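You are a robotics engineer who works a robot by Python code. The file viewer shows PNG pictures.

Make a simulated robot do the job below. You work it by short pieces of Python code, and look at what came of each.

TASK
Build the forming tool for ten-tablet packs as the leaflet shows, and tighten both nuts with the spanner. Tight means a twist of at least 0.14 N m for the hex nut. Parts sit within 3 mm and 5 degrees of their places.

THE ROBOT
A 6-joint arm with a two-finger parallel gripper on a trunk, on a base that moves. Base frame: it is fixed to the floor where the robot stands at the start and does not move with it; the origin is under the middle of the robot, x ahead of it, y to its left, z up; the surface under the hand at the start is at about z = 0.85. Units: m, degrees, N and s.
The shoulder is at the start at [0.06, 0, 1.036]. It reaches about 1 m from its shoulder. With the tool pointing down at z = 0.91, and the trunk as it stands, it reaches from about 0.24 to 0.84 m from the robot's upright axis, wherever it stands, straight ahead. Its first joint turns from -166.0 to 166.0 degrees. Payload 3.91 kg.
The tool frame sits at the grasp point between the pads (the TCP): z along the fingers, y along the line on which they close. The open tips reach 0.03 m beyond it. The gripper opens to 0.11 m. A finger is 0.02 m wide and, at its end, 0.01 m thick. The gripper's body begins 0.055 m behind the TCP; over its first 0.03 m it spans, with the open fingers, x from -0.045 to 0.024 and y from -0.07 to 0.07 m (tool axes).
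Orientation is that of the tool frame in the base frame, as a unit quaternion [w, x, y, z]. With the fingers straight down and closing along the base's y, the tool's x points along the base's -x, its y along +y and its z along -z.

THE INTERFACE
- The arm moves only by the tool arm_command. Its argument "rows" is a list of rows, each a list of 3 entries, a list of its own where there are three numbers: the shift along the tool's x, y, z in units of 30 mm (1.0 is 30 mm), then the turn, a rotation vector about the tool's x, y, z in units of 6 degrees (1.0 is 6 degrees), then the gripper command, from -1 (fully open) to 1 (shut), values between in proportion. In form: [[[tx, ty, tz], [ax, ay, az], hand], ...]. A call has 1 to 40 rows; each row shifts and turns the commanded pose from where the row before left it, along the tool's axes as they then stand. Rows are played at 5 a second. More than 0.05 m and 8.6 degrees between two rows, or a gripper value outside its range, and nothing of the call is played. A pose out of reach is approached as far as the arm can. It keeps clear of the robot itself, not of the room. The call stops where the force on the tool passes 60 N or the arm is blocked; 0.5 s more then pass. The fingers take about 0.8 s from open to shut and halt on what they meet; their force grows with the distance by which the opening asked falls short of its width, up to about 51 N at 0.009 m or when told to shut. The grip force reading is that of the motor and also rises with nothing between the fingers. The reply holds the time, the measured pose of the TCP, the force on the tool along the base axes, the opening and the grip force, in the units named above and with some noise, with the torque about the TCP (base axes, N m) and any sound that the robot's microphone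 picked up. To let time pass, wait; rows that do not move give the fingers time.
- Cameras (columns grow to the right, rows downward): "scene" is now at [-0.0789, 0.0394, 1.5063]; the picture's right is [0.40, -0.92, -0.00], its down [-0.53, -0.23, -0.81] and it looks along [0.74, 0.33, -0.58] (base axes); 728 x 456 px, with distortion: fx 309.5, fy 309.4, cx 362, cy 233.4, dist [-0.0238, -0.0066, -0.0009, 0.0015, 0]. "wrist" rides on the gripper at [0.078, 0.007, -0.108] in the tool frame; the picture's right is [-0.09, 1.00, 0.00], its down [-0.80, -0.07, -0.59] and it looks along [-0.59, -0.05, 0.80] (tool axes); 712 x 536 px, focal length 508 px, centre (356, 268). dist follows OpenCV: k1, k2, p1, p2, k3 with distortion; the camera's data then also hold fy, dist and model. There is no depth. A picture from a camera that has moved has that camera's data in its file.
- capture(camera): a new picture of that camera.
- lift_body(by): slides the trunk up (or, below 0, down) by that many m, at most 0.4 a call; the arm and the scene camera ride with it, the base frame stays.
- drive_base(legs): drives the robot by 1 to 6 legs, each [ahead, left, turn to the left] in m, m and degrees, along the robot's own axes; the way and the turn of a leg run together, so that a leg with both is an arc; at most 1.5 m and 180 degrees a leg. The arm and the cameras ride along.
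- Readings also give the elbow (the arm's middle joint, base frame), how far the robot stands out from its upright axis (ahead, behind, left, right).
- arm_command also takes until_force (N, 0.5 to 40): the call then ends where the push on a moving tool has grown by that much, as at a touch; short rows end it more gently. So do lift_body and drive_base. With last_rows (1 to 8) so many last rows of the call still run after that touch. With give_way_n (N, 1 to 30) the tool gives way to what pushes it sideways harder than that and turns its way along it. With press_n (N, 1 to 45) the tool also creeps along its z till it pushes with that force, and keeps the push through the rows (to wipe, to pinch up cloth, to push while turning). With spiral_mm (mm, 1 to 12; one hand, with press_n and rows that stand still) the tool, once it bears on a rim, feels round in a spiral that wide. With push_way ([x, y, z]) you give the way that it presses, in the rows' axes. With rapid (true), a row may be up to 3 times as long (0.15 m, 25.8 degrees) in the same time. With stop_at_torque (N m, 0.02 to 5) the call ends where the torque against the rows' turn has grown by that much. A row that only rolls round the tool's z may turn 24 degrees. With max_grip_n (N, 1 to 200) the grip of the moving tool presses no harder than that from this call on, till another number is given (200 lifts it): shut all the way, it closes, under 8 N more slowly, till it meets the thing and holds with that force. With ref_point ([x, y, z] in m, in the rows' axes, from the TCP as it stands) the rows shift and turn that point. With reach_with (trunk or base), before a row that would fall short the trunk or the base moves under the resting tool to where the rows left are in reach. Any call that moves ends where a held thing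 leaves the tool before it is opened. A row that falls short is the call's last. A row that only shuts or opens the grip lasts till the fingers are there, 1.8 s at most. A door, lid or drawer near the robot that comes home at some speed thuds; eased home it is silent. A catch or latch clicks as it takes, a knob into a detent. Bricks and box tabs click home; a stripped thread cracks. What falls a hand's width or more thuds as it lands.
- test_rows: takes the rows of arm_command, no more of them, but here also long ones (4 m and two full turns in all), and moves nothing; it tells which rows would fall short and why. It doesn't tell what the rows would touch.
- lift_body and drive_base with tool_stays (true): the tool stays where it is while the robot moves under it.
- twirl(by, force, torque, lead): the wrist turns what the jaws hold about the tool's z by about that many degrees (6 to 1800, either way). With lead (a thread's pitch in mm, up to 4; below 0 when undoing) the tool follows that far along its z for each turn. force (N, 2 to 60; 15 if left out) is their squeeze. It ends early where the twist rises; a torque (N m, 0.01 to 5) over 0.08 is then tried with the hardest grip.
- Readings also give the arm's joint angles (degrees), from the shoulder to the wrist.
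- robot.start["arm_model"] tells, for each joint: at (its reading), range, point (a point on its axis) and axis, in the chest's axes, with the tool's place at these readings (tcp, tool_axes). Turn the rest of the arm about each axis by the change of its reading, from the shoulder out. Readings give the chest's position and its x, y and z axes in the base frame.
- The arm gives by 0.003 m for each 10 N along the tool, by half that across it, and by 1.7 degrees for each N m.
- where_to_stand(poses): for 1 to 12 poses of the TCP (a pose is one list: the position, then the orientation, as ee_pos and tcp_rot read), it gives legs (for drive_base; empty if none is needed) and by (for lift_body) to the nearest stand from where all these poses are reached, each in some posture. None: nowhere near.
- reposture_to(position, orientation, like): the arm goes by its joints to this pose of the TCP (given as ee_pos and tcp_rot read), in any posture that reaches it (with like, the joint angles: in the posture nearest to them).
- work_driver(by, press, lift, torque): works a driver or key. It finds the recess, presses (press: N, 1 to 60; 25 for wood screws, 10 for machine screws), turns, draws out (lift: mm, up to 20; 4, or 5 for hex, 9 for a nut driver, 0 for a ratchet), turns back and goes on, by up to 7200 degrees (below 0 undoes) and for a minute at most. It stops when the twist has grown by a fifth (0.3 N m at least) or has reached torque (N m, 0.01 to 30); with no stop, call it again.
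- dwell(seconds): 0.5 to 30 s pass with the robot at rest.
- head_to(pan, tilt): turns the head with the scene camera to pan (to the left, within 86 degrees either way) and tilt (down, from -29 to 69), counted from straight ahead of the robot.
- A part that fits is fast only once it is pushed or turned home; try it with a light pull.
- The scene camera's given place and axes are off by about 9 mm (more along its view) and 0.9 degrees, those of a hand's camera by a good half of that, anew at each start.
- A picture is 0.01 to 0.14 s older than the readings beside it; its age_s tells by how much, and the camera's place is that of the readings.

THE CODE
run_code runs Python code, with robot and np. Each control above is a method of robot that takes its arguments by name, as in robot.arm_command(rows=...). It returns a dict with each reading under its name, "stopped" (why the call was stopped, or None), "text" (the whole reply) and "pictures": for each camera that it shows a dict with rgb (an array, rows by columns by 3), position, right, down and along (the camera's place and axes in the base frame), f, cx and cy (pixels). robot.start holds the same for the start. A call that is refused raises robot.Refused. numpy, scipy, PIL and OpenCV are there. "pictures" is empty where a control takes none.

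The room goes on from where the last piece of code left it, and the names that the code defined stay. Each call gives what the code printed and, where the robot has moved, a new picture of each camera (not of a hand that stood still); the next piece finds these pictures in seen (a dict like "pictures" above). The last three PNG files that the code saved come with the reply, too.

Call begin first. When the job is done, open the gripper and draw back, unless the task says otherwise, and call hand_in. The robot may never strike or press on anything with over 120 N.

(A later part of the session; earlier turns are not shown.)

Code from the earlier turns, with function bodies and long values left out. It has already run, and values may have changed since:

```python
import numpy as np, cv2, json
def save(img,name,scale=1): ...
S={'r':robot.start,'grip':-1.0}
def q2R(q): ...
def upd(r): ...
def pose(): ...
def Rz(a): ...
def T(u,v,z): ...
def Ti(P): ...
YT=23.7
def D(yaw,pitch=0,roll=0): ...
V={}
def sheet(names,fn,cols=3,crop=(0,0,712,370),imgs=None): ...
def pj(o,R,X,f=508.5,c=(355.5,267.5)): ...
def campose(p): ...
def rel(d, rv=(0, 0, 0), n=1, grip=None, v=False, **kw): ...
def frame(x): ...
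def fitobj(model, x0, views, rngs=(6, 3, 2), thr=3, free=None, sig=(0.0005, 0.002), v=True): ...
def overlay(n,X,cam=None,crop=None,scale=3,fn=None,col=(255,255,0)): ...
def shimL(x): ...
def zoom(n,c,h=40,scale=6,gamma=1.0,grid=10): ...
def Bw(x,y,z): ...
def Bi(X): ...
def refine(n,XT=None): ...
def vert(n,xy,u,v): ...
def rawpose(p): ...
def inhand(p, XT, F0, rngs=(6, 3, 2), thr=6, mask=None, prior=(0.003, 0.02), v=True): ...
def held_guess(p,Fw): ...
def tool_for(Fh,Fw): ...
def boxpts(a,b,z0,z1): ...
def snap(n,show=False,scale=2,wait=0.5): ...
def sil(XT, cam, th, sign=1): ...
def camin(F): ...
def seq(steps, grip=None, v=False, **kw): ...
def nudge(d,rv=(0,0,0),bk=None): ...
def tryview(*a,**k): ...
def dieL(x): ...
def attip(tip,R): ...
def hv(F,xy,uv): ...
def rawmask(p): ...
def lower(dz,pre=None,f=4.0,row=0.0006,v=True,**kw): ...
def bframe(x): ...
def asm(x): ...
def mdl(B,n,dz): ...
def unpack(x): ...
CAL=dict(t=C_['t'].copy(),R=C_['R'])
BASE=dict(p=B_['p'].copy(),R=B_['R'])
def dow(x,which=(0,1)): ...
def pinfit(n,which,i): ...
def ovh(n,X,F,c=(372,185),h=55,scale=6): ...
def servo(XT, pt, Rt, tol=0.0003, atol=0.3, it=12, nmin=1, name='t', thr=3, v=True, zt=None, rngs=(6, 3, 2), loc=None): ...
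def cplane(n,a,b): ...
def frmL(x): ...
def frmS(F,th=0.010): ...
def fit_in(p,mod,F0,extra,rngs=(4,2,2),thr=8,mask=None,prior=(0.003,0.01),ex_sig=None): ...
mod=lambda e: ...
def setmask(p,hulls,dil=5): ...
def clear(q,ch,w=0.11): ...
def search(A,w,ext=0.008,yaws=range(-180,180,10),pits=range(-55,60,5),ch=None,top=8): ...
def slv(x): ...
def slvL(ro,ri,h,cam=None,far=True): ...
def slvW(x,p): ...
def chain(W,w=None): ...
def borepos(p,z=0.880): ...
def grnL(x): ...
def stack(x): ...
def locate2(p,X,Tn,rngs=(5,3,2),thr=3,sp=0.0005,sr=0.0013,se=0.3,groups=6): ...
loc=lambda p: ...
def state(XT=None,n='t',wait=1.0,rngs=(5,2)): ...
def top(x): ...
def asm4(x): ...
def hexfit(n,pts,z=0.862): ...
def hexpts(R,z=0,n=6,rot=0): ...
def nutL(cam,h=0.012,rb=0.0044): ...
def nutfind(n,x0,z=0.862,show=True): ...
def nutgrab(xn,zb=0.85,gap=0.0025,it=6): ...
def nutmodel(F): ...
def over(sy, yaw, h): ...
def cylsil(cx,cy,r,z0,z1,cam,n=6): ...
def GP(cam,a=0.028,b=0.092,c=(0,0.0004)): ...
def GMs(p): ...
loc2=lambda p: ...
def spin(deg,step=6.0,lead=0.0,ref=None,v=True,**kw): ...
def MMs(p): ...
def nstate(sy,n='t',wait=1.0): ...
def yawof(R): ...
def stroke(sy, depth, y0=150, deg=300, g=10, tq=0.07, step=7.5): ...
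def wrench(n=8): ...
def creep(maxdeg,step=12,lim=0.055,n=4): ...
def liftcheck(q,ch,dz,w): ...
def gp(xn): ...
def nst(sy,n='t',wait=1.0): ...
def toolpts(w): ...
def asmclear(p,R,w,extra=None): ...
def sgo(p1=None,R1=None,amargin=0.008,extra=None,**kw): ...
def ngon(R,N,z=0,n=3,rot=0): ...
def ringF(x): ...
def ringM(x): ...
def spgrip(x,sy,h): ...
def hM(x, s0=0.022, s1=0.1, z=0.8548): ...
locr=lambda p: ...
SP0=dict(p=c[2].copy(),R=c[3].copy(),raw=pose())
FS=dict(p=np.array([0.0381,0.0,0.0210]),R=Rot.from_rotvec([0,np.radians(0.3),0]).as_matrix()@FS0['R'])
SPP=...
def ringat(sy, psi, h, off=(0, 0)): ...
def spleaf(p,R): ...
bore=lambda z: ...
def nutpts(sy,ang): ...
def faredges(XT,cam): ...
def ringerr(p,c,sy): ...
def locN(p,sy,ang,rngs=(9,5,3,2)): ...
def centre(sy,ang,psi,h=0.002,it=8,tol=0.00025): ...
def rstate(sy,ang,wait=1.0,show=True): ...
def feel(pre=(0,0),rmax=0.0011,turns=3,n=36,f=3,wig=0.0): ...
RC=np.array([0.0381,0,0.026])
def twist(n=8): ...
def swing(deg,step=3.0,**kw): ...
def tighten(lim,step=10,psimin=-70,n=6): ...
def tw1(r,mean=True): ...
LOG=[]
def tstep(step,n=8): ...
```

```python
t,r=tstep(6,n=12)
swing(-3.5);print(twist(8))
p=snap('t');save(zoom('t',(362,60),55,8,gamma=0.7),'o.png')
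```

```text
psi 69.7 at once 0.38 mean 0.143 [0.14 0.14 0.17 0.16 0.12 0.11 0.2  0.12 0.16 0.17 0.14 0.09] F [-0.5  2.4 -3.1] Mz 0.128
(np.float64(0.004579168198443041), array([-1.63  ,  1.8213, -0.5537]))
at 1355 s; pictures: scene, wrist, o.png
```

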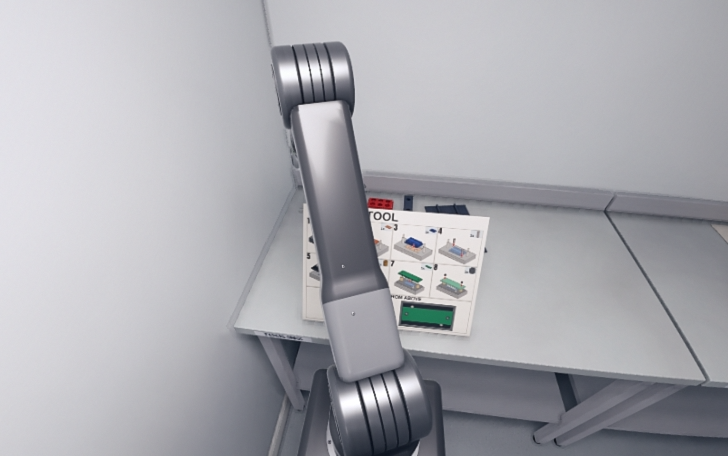

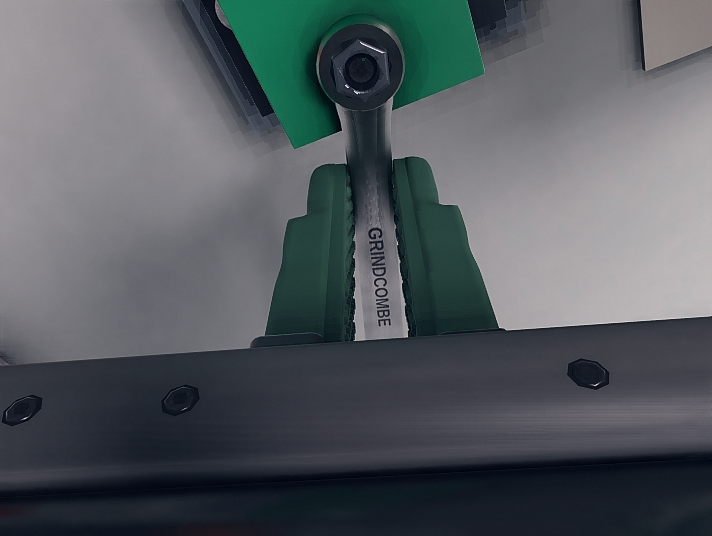

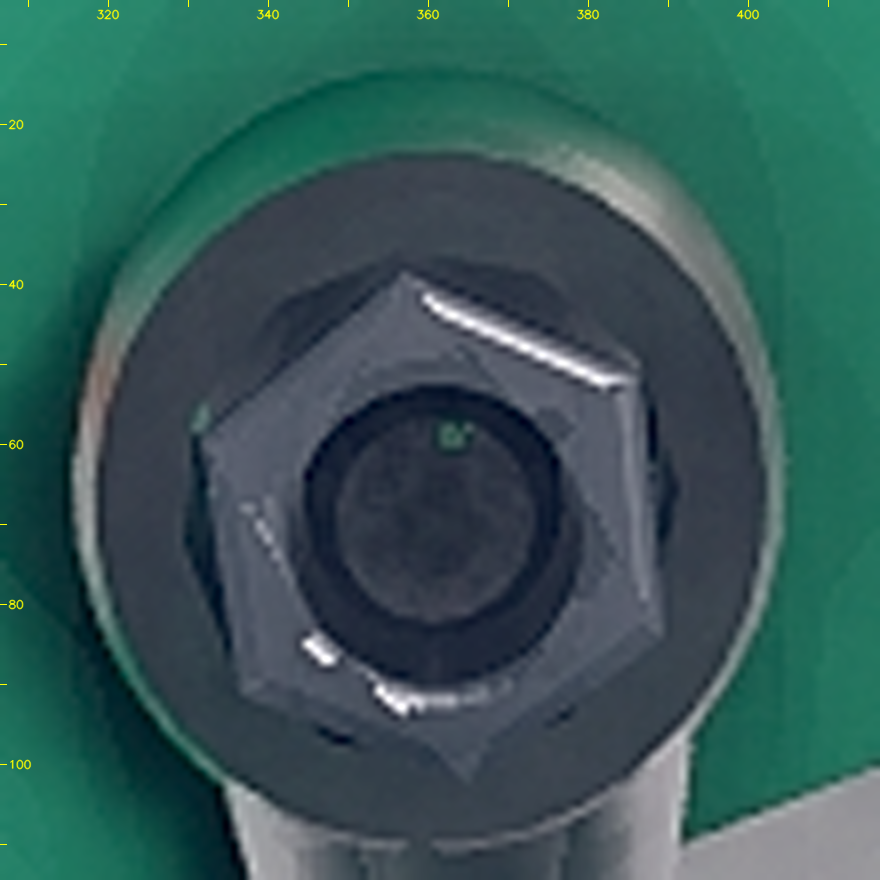

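```python
r=rel([0,0,0.016],n=10,until_force=8,v=True)
if not r['stopped']:
    sgo(*ringat(1,73,0.03),v=False,amargin=0.003,extra=SPP)
    p=snap('t');save(zoom('t',(362,60),55,6,gamma=0.7),'o.png')
    W=[ringat(-1,60,0.03,(0.0,0.03)),ringat(-1,37,0.012,(0.020,-0.012))]
    if chain(W) and min(spleaf(*w) for w in W)>0.03:
        for p1,R1 in W: sgo(p1,R1,v=False,step=0.02,astep=5,extra=SPP)
    p=snap('t',True);cpx=pj(*campose(p),Bw(0,-0.076,0.062))[0];print(cpx)
    save(zoom('t',np.round(cpx),36,14),'o2.png')
    def corners(n,sy,ang): return np.round(pj(*campose(V[n]),np.array([Bw(0,sy*0.076,0.062)+Rz(YT)@np.array([0.0075*np.cos(a),0.0075*np.sin(a),0]) for a in np.radians(ang+np.arange(0,360,60))])),1)
    print(corners('t',-1,37))
```

```text
t 1357.5 pos [0.6374, 0.4378, 0.9792] q [-0.008, 0.75, -0.662, -0.005] F [-0.2, 0.4, -0.2] M [-0.03, 0.02, 0.02] open 0.0116 gf 51.0 stop None
[0.767 0.018 1.003] (0.078, 5) (0.122, 4) 0.198 0.0 [-10.  46.   0.  76.   1.  56. -49.]
[ 0.798 -0.034  0.985] (0.08, 5) (0.236, 4) 0.174 0.0 [ -5.  51.   0.  71.   1.  57. -32.]
[447.8557   0.1005]
[[447.5  31.1]
 [472.6  13.2]
 [473.8 -19.1]
 [448.2 -33.2]
 [422.4 -13.4]
 [422.9  18.5]]
at 1363 s; pictures: scene, wrist, o.png, t.png, o2.png
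```

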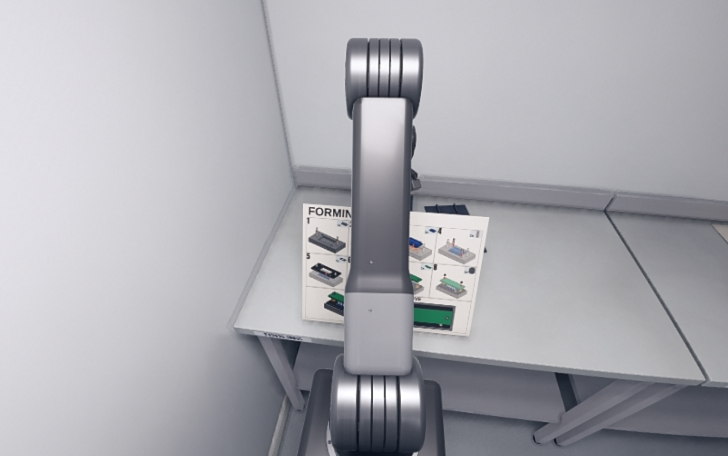

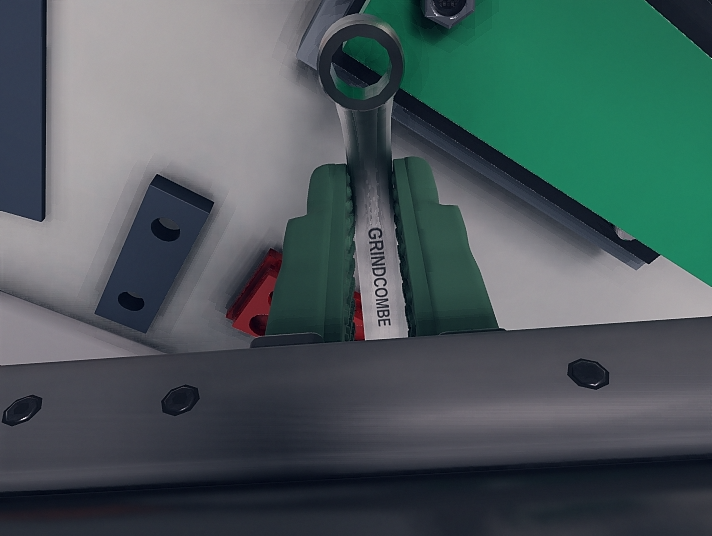

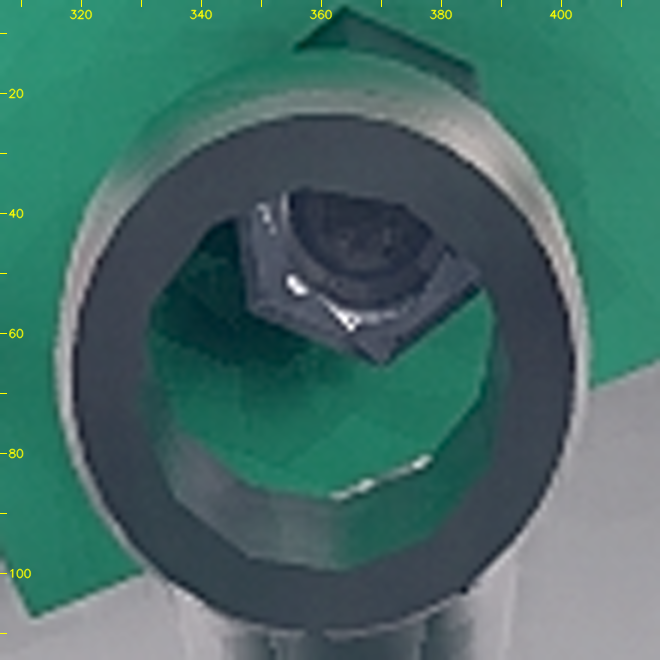

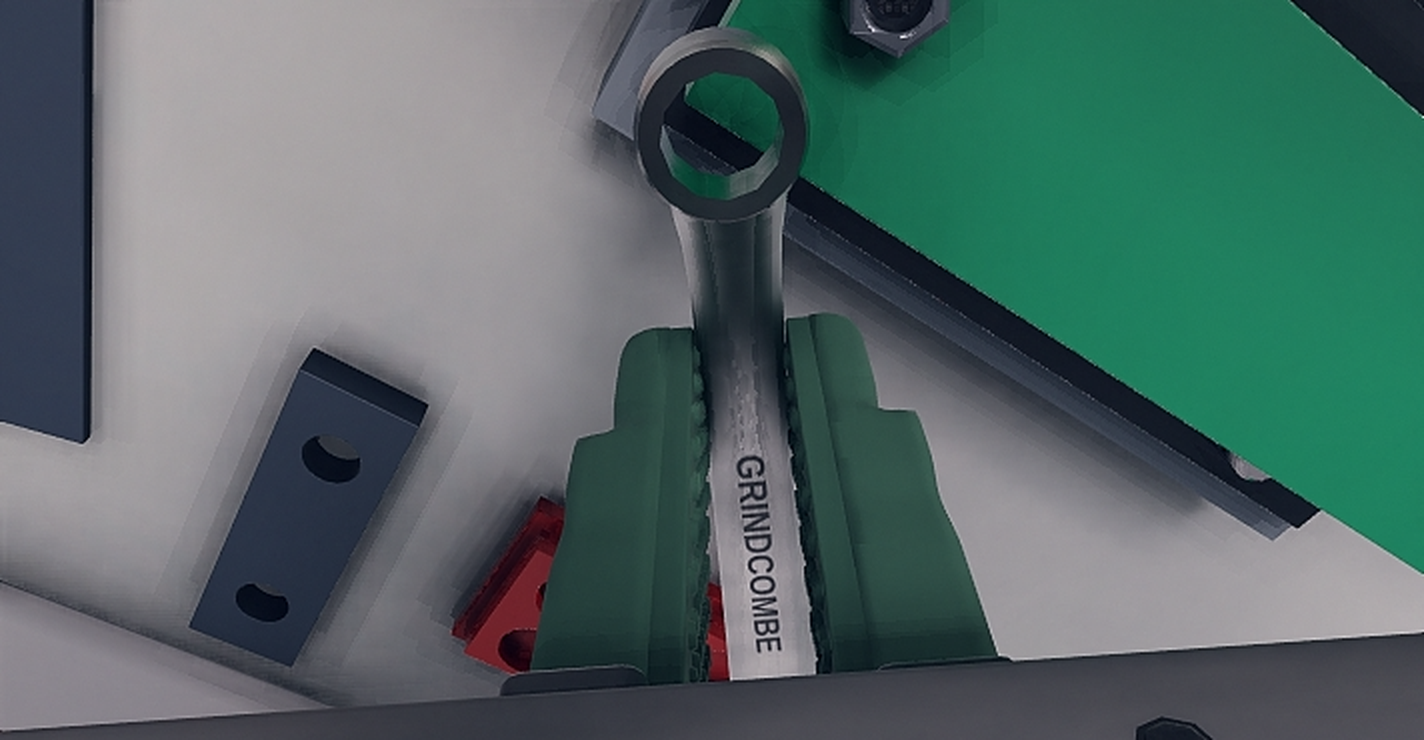

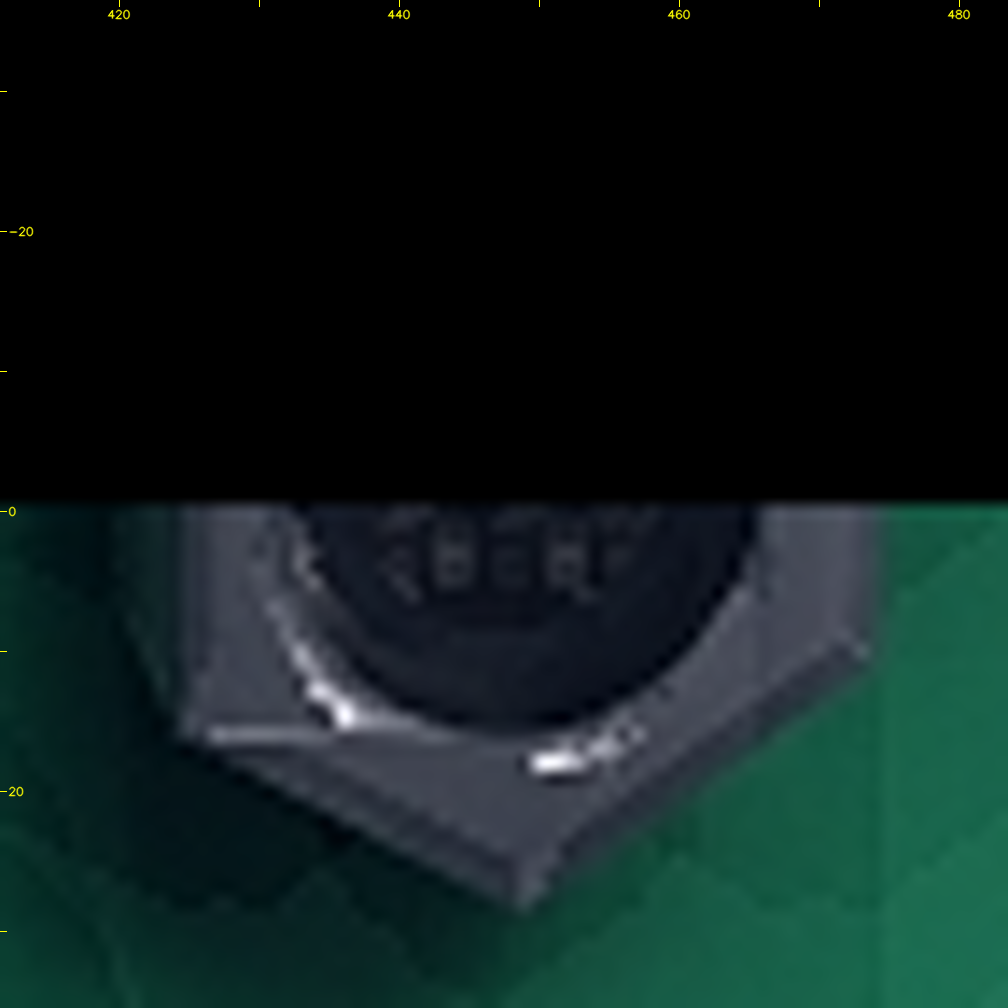

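```python
sgo(*ringat(-1,37,0.010),v=False,amargin=0.003,extra=SPP)
sgo(*ringat(-1,37,0.004),v=False,amargin=0.0005,extra=SPP)
cum=np.zeros(3);est=[]
for i in range(4):
    p=snap('t');c,x,m,k=locN(p,-1,37,rngs=(9,5,3,2));e=ringerr(p,c,-1);print(np.round(e*1000,2),k,round(m,2))
    if k>=16: est.append(e-cum)
    d=np.array([0,0,0.0035])-(np.mean(est,0)+cum) if est else np.zeros(3);cum+=d
    seq([(BASE['R']@d+[0,0,0.001],(0,0,0)),((0,0,-0.001),(0,0,0))])
r=lower(0.008,f=2.5,row=0.0005);rstate(-1,37)
save(zoom('t',(362,60),55,8,gamma=0.7),'o.png')
```

```text
[ 1.65 -0.79  3.78] 22 0.32
[-3.72 -0.02  3.86] 0 0.0
[-0.46  0.15  5.41] 28 0.12
[-2.52  2.71  2.54] 15 0.4
t 1371.5 pos [0.7198, 0.2919, 0.9716] q [0.008, -0.505, 0.863, 0.003] F [0.0, 0.3, -1.1] M [-0.03, 0.04, 0.0] open 0.0116 gf 50.9 stop stopped in row 12: the force on the tool changed by as much as was asked; the commanded pose now lies on the row's line, as far along as the tool got
ring by picture [-2.27 -0.71 -0.95] n 0 by readings [-2.27 -0.71 -0.95] F [-0.2  0.1 -0.7] yaw 37.0
at 1373 s; pictures: scene, wrist, o.png
```

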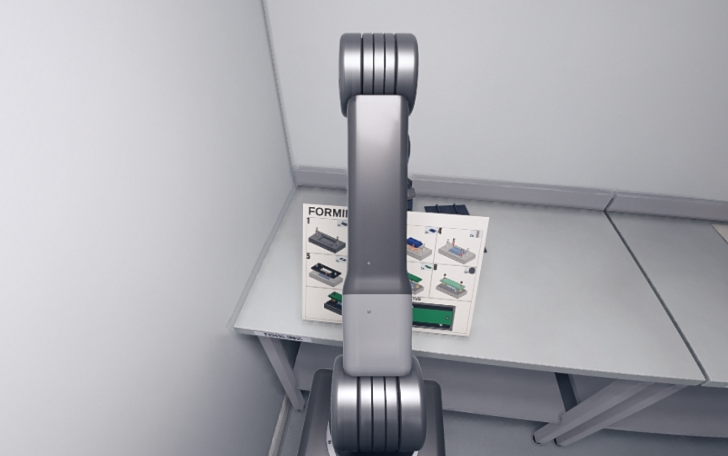

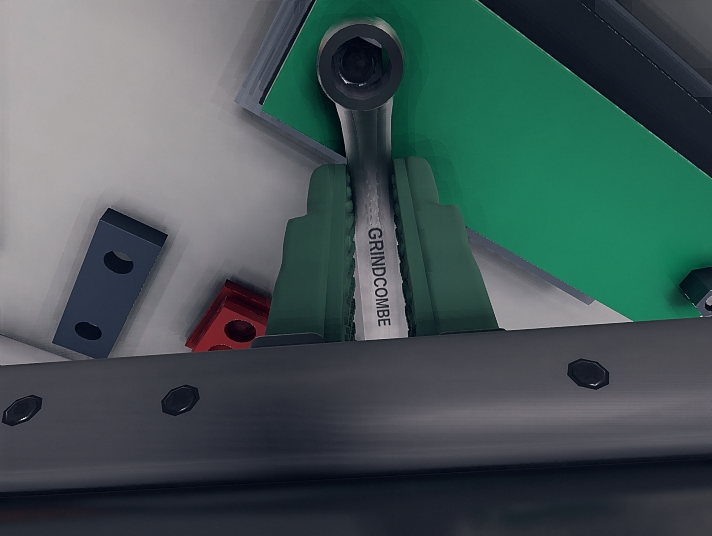

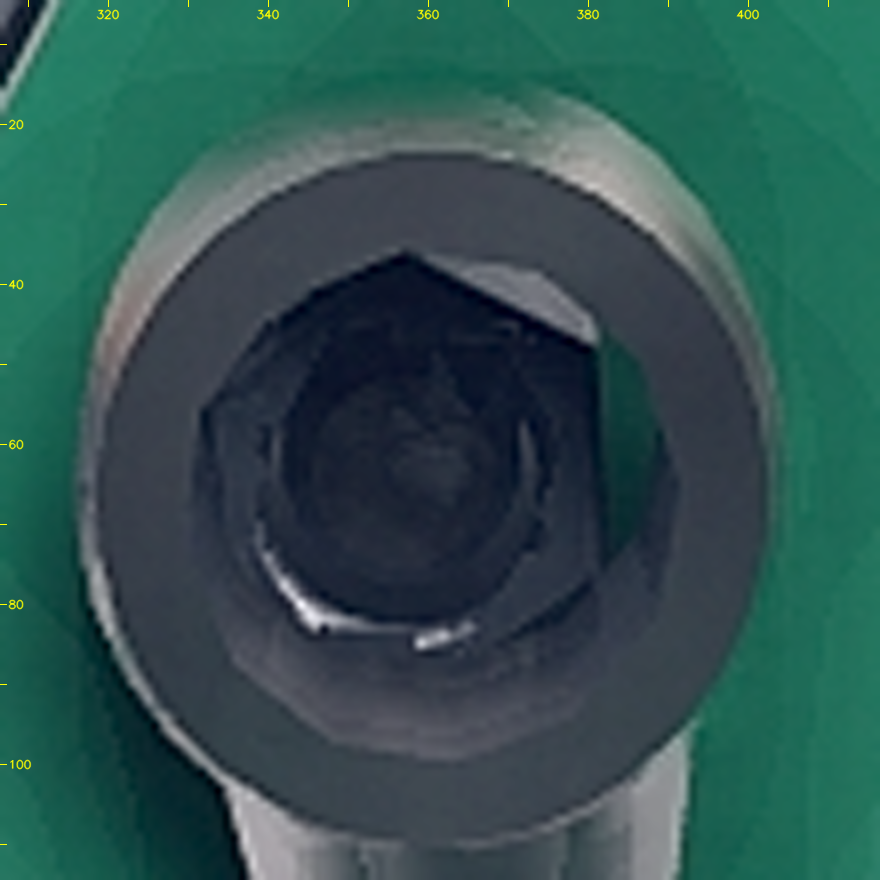

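```python
def toolxy(u,v,z):
    d=CAL['R']@np.array([(u-355.5)/508.5,(v-267.5)/508.5,1]);return CAL['t']+d*(z-CAL['t'][2])/d[2]
ub=FS['p']+FS['R']@np.array([0,0,-0.0094])
off=toolxy(356.5,64.5,0.0304)-ub;print(off*1000,(toolxy(361,54.5,0.0304)-ub)*1000)
p0,R0=pose()
seq([((0,0,0.0012),(0,0,0)),(R0@np.array([off[0],off[1],0]),(0,0,0))])
r=lower(0.005,f=2.5,row=0.0005);rstate(-1,37)
save(zoom('t',(362,60),55,8,gamma=0.7),'o.png')
```

```text
[-1.6514 -1.1731  0.0018] [0.6851 0.1963 0.0018]
t 1375.5 pos [0.7204, 0.2924, 0.9678] q [0.008, -0.505, 0.863, 0.002] F [-0.7, 0.9, -0.4] M [-0.03, 0.01, -0.02] open 0.0116 gf 51.4 stop None
ring by picture [-1.16 -0.49 -4.41] n 0 by readings [-1.16 -0.49 -4.41] F [ 0.7  0.1 -1. ] yaw 37.0
at 1377 s; pictures: scene, wrist, o.png
```

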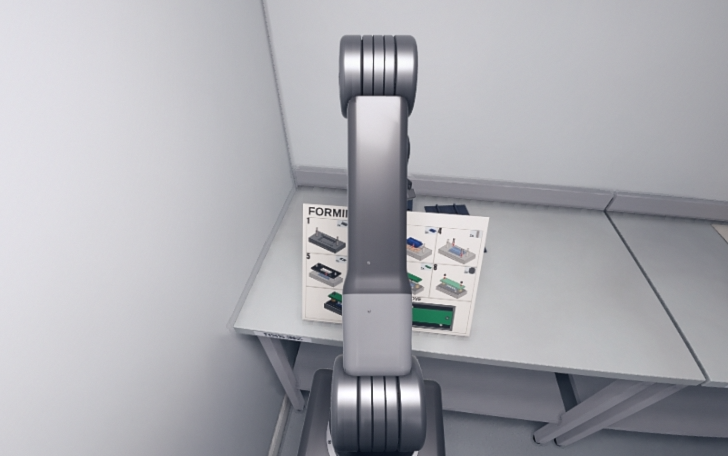

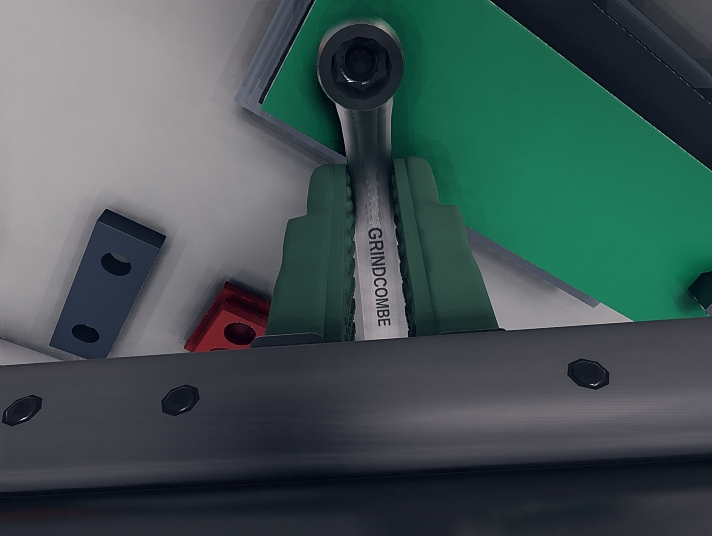

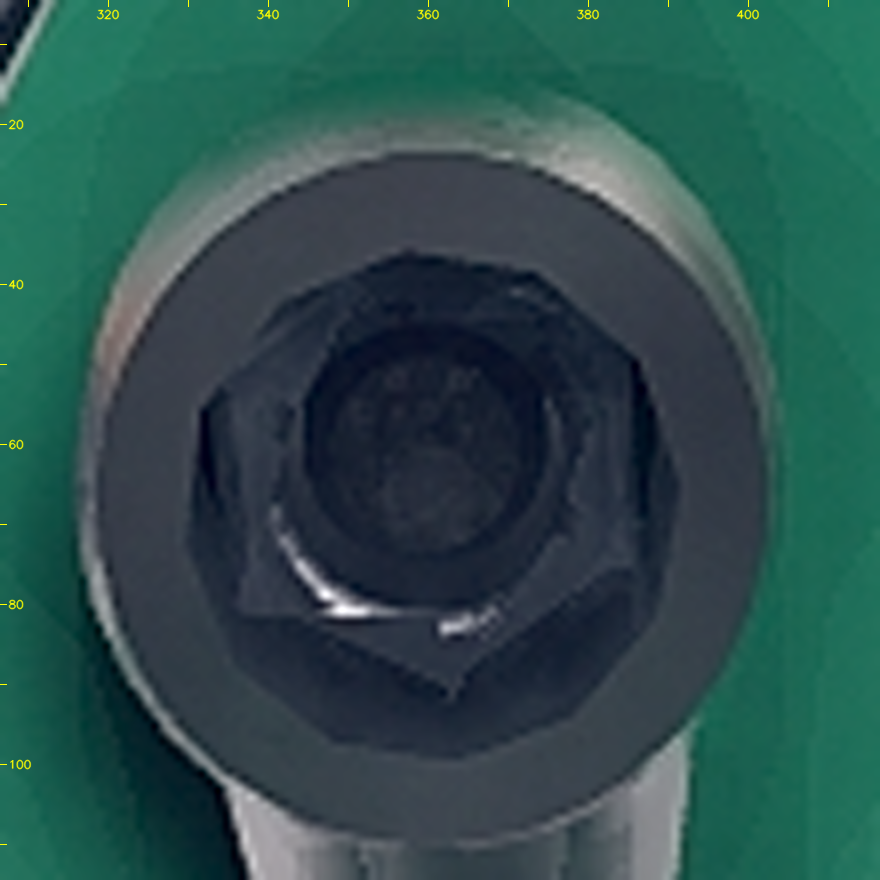

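```python
r=lower(0.0063,f=5,row=0.0007);rstate(-1,37)
p=snap('u0');LOG=[]
for i in range(7):
    t,r=tstep(8)
    if t>0.2 or r['stopped'] or (LOG[-1][1]>0.33): break
p=snap('t');sheet(None,'o.png',2,imgs=[zoom(n,(362,60),55,6,gamma=0.7) for n in ('u0','t')])
```

```text
t 1378.6 pos [0.7213, 0.2943, 0.9618] q [0.008, -0.505, 0.863, 0.002] F [0.5, 0.2, -0.6] M [-0.03, 0.05, 0.0] open 0.0116 gf 51.3 stop None
ring by picture [ -0.65   0.46 -11.43] n 0 by readings [ -0.65   0.46 -11.43] F [ 0.4 -0.3 -1. ] yaw 37.0
psi 29.2 at once 0.01 mean 0.049 [0.07 0.06 0.02 0.03 0.03 0.03 0.05 0.1 ] F [ 2.   0.7 -1. ] Mz 0.095
psi 20.9 at once 0.16 mean 0.067 [0.08 0.06 0.08 0.06 0.05 0.07 0.05 0.08] F [ 1.8  0.5 -1. ] Mz 0.101
psi 13.0 at once 0.19 mean 0.063 [0.1  0.03 0.05 0.06 0.04 0.1  0.06 0.05] F [ 1.4  0.2 -0.9] Mz 0.089
psi 4.8 at once 0.19 mean 0.096 [0.14 0.08 0.09 0.07 0.14 0.11 0.06 0.07] F [ 2.1  2.5 -3.3] Mz 0.052
psi -3.1 at once 0.23 mean 0.135 [0.13 0.11 0.15 0.13 0.1  0.16 0.17 0.13] F [ 2.1  2.7 -1. ] Mz 0.068
psi -11.2 at once 0.26 mean 0.173 [0.17 0.14 0.16 0.17 0.19 0.18 0.17 0.21] F [ 1.9  2.7 -3.3] Mz 0.091
psi -19.1 at once 0.18 mean 0.200 [0.22 0.22 0.22 0.2  0.21 0.17 0.17 0.18] F [ 0.4  3.  -3.5] Mz 0.089
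at 1416 s; pictures: scene, wrist, o.png
```

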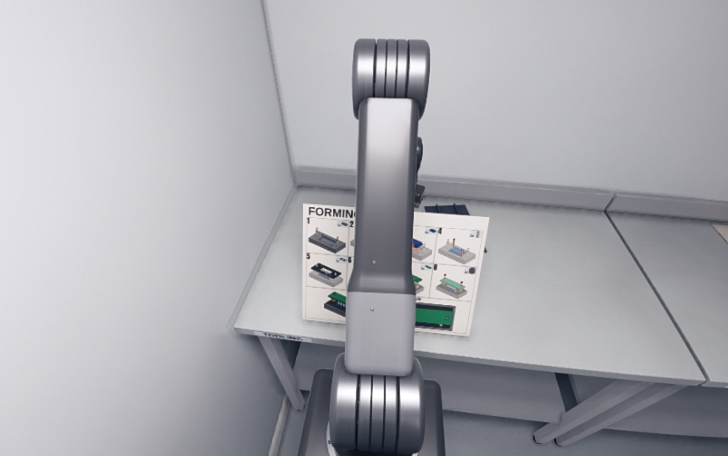

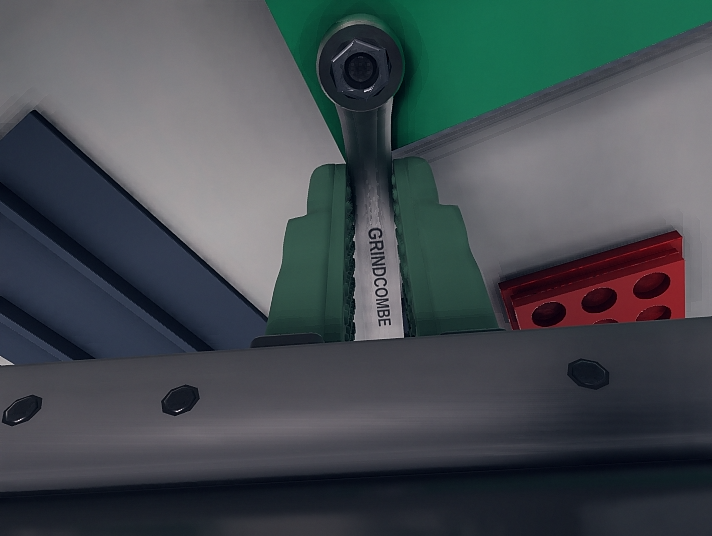

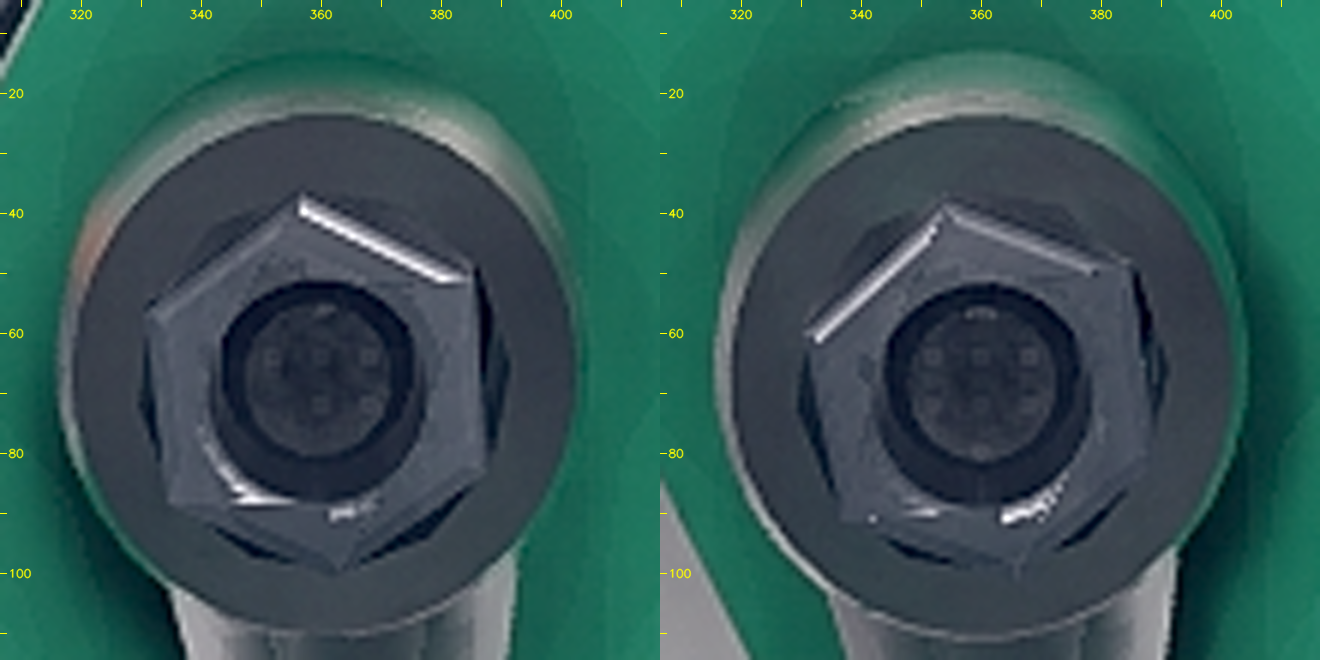

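```python
for i in range(2):
    t,r=tstep(8,n=10)
    if t>0.26 or r['stopped'] or (LOG[-1][1]>0.38): break
p=snap('t');save(zoom('t',(362,60),55,6,gamma=0.7),'o.png')
```

```text
psi -27.3 at once 0.27 mean 0.220 [0.29 0.16 0.25 0.18 0.2  0.27 0.21 0.22 0.22 0.21] F [-0.3  3.9 -1.5] Mz 0.074
psi -35.0 at once 0.28 mean 0.249 [0.3  0.26 0.23 0.23 0.24 0.27 0.29 0.23 0.21 0.24] F [-1.2  3.4 -1.1] Mz 0.134
at 1429 s; pictures: scene, wrist, o.png
```

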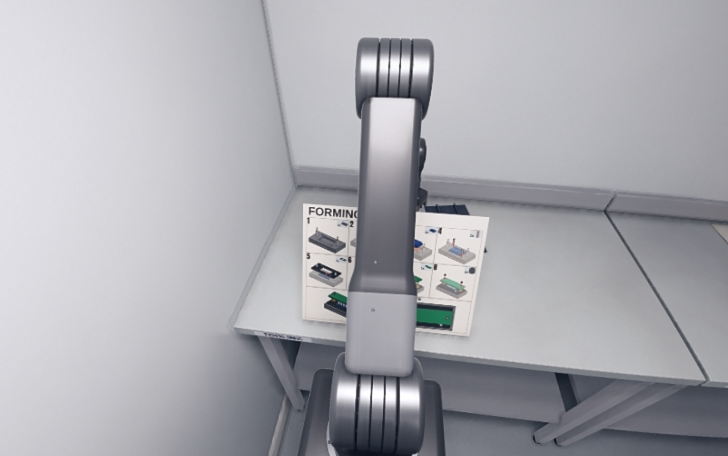

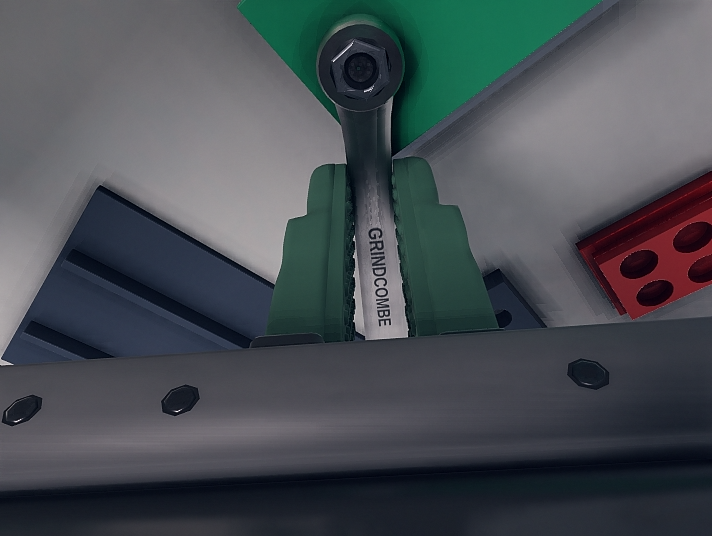

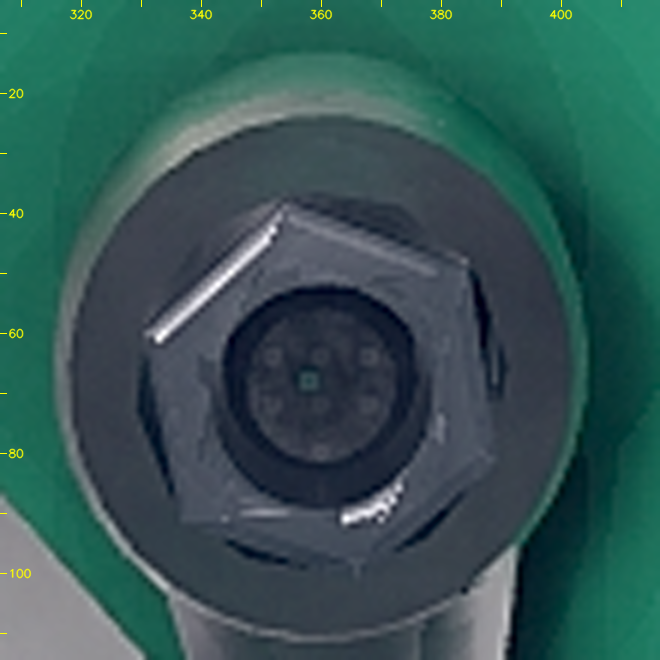

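```python
swing(-4.5);print(twist(6))
r=rel([0,0,0.017],n=10,until_force=8,v=True)
if not r['stopped']:
    sgo(*ringat(-1,-30,0.03),v=False,amargin=0.003,extra=SPP)
    W=[ringat(1,15,0.03),ringat(1,15,0.008)]
    if chain(W) and min(spleaf(*w) for w in W)>0.03:
        for p1,R1 in W: sgo(p1,R1,v=False,step=0.02,astep=5,amargin=0.003,extra=SPP)
        r=rel([0,0,-0.004],n=3,until_force=3)
    p=snap('t');print(ringerr(p,(0,0,p['tp'],p['tR']),1)*1000);print(corners('t',1,15))
    save(zoom('t',(362,60),55,8,gamma=0.7),'o.png')
```

```text
(np.float64(-0.0017280238863997682), array([ 0.92  ,  3.1983, -1.1633]))
t 1434.7 pos [0.7374, 0.2562, 0.9812] q [0.011, 0.063, 0.998, -0.001] F [-0.3, 0.3, 0.8] M [-0.02, 0.01, -0.03] open 0.0116 gf 50.8 stop None
[0.786 0.117 1.003] (0.059, 5) (0.125, 4) 0.197 0.0 [-20.  50.   0.  69.  -0.  60.   6.]
[0.786 0.117 0.981] (0.064, 5) (0.125, 4) 0.201 0.0 [-20.  52.   0.  70.  -0.  57.   6.]
[0.8195 0.1931 6.3155]
[[362.5  76. ]
 [385.4  59.5]
 [383.8  29.6]
 [357.6  16.4]
 [334.1  34.5]
 [337.4  64.1]]
at 1440 s; pictures: scene, wrist, o.png
```

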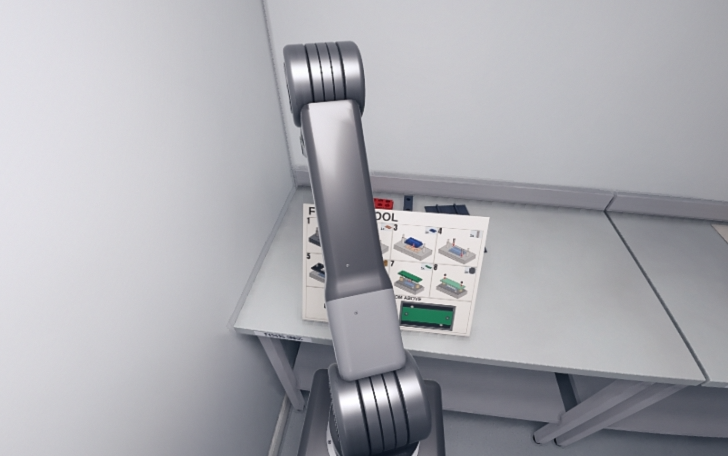

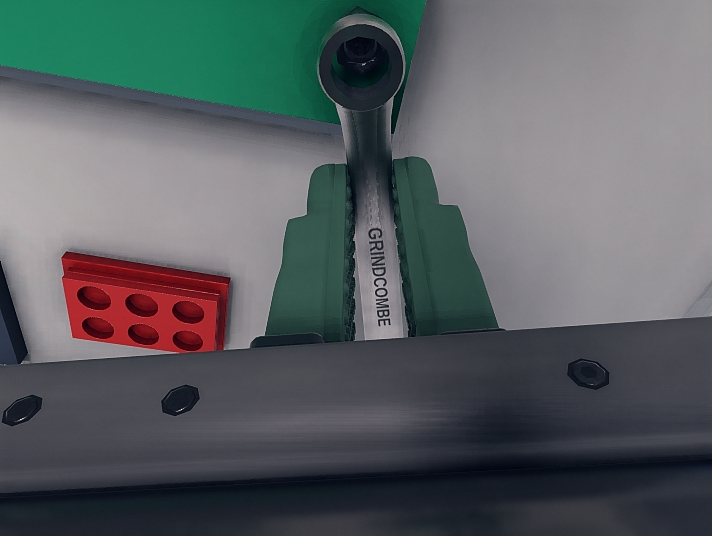

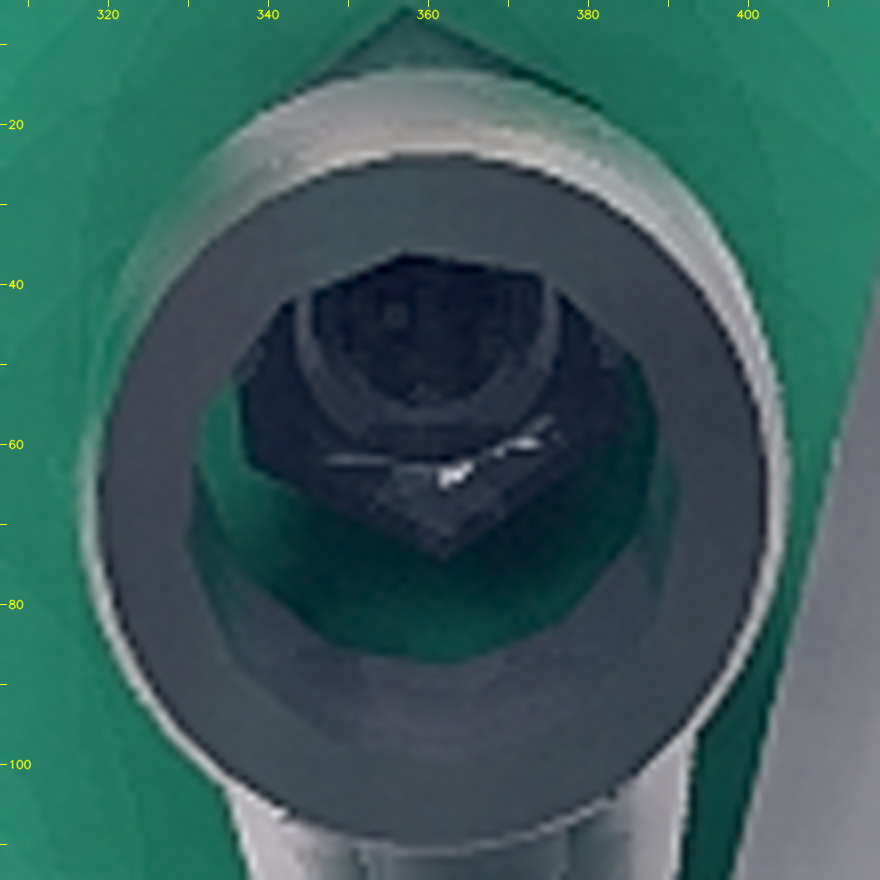

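```python
p0,R0=pose()
rel(R0@np.array([0.0009,0,0])+[0,0,-0.003],n=3)
r=lower(0.008,f=2.5,row=0.0005);p=snap('t');e=ringerr(p,(0,0,p['tp'],p['tR']),1);print(e*1000,S['r']['mean force'])
save(zoom('t',(362,60),55,8,gamma=0.7),'o.png')
```

```text
t 1444.4 pos [0.6725, 0.4243, 0.9692] q [0.01, -0.331, 0.944, 0.002] F [0.0, 1.2, 0.5] M [0.02, 0.04, -0.03] open 0.0116 gf 51.1 stop stopped in row 16: the force on the tool changed by as much as was asked; the commanded pose now lies on the row's line, as far along as the tool got
[-0.1953  0.8295 -3.6339] [-0.5, 0.6, -0.54]
at 1445 s; pictures: scene, wrist, o.png
```

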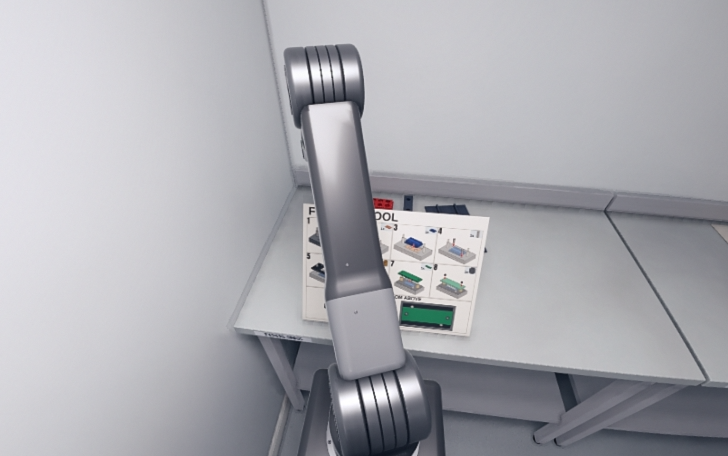

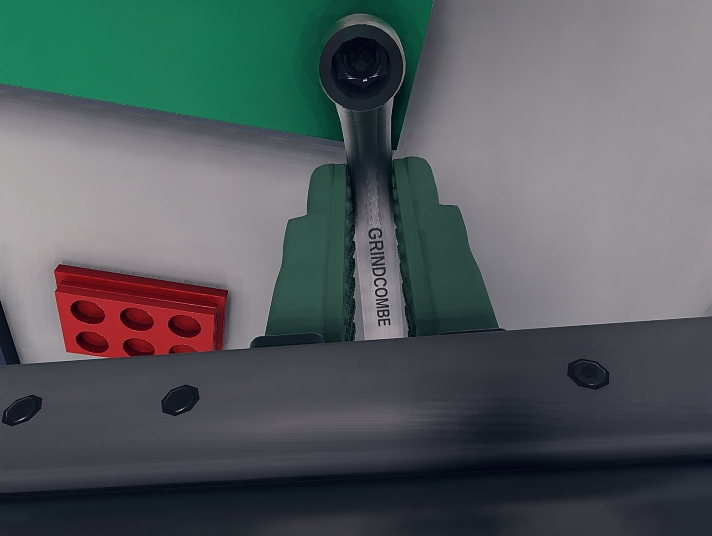

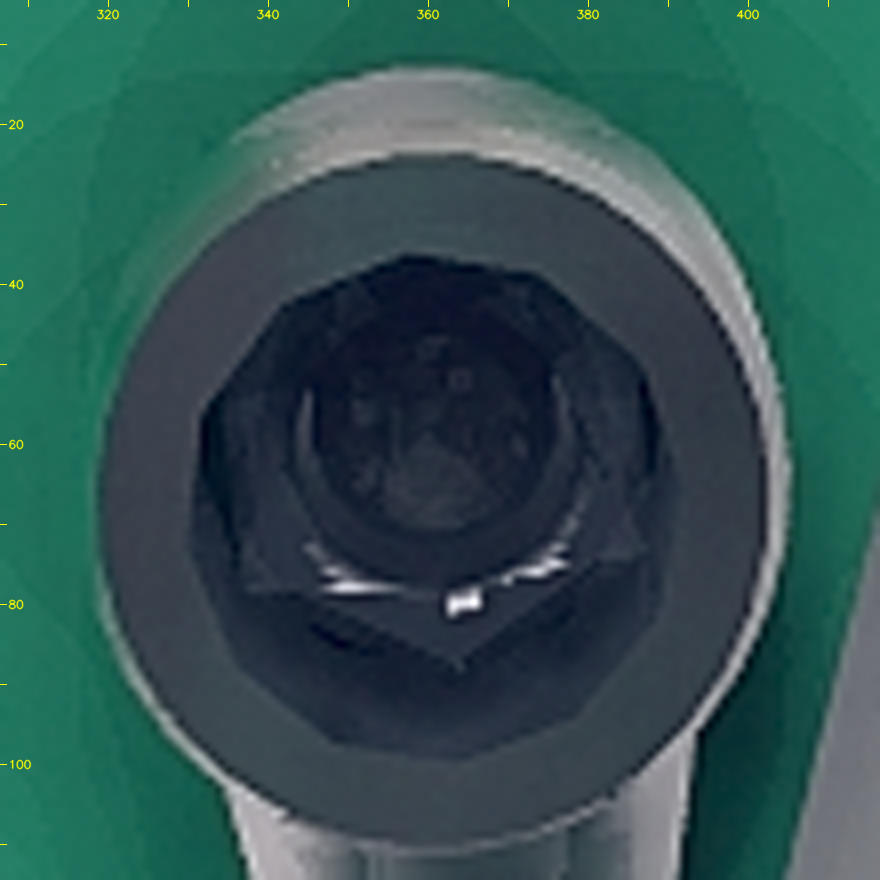

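```python
r=lower(0.0068,f=5,row=0.0007);p=snap('t');e=ringerr(p,(0,0,p['tp'],p['tR']),1);print(e*1000,S['r']['mean force'])
LOG=[]
if e[2]<-0.007:
    for i in range(8):
        t,r=tstep(1.5,n=8)
        if t>0.21 or r['stopped']: break
p=snap('t');save(zoom('t',(362,60),55,6,gamma=0.7),'o.png')
```

```text
t 1447.3 pos [0.6718, 0.4243, 0.9635] q [0.009, -0.331, 0.943, 0.003] F [-2.6, 0.8, 1.1] M [-0.05, 0.17, -0.07] open 0.0116 gf 51.0 stop None
[-0.6113  0.0977 -9.9153] [-3.32, 0.13, 0.24]
psi 13.4 at once 0.00 mean 0.026 [ 0.06  0.02  0.01  0.02 -0.    0.04  0.02  0.04] F [-2.7  0.4 -0.5] Mz -0.047
psi 11.8 at once 0.06 mean 0.052 [0.06 0.06 0.06 0.04 0.05 0.03 0.03 0.08] F [-6.4 -0.8  0.1] Mz -0.062
psi 10.5 at once 0.16 mean 0.143 [0.13 0.15 0.15 0.1  0.15 0.15 0.18 0.13] F [-6.3 -0.9 -1.7] Mz 0.039
psi 9.5 at once 0.34 mean 0.289 [0.29 0.3  0.31 0.28 0.29 0.29 0.27 0.28] F [-3.3  0.9 -0.3] Mz 0.191
at 1466 s; pictures: scene, wrist, o.png
```

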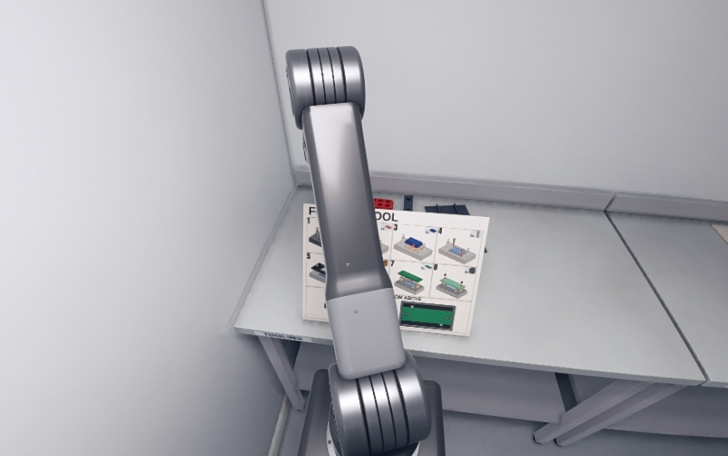

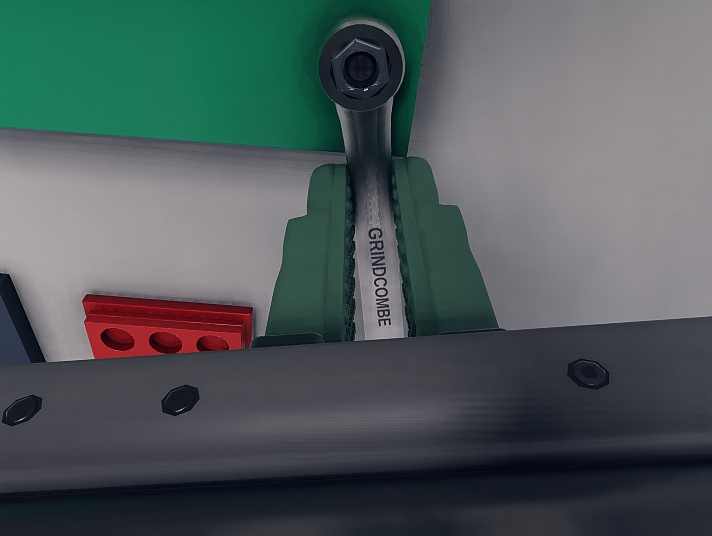

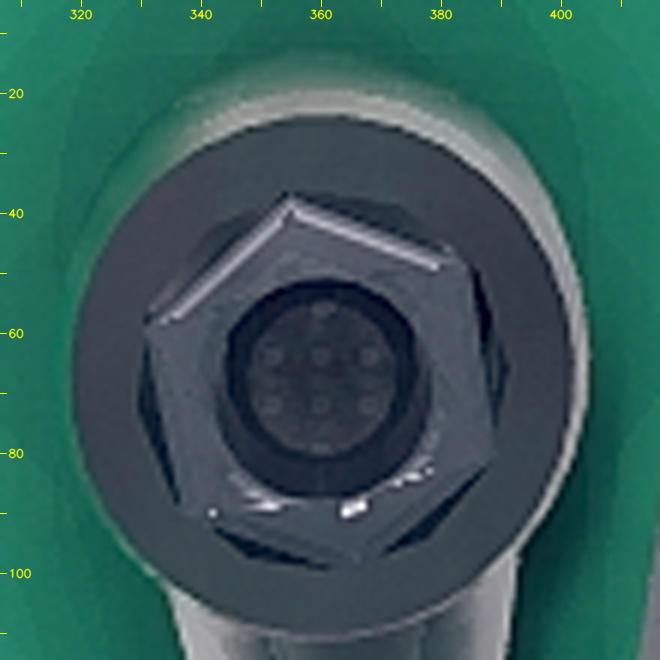

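```python
swing(-4.5);print(twist(6))
r=rel([0,0,0.017],n=10,until_force=8,v=True)
if not r['stopped']:
    sgo(*ringat(1,14,0.035),v=False,amargin=0.003,extra=SPP)
    W=[(T(0.84,0.07,1.01),D(-40,0)),(SP0['p']+[0,0,0.11],SP0['R']),(SP0['p']+[0,0,0.02],SP0['R'])]
    if chain(W) and min(spleaf(*w) for w in W)>0.03:
        for p1,R1 in W: sgo(p1,R1,v=False,step=0.02,astep=5,extra=SPP)
    p=snap('t',True);print(Ti(p['tp']),Ti(SP0['p']))
```

```text
(np.float64(0.010786590949757112), array([-3.605 , -0.6917, -0.8833]))
t 1472.7 pos [0.673, 0.4218, 0.9796] q [0.009, -0.317, 0.948, 0.004] F [-0.2, -0.4, -1.3] M [-0.03, 0.02, 0.0] open 0.0116 gf 50.9 stop None
[0.84 0.07 1.01] (0.07, 5) (0.129, 4) 0.13 0.0 [-14.  55.   0.  58.   0.  67.  55.]
[0.843 0.043 0.99 ] (0.118, 3) (0.173, 4) 0.123 0.0 [-11.  56.   0.  59.   0.  65. 100.]
[0.843 0.043 0.9  ] (0.067, 3) (0.191, 5) 0.127 0.0 [-11.  64.   0.  60.   0.  56. 100.]
[0.841  0.0429 0.9007] [0.8427 0.0425 0.8804]
at 1480 s; pictures: scene, wrist, t.png
```

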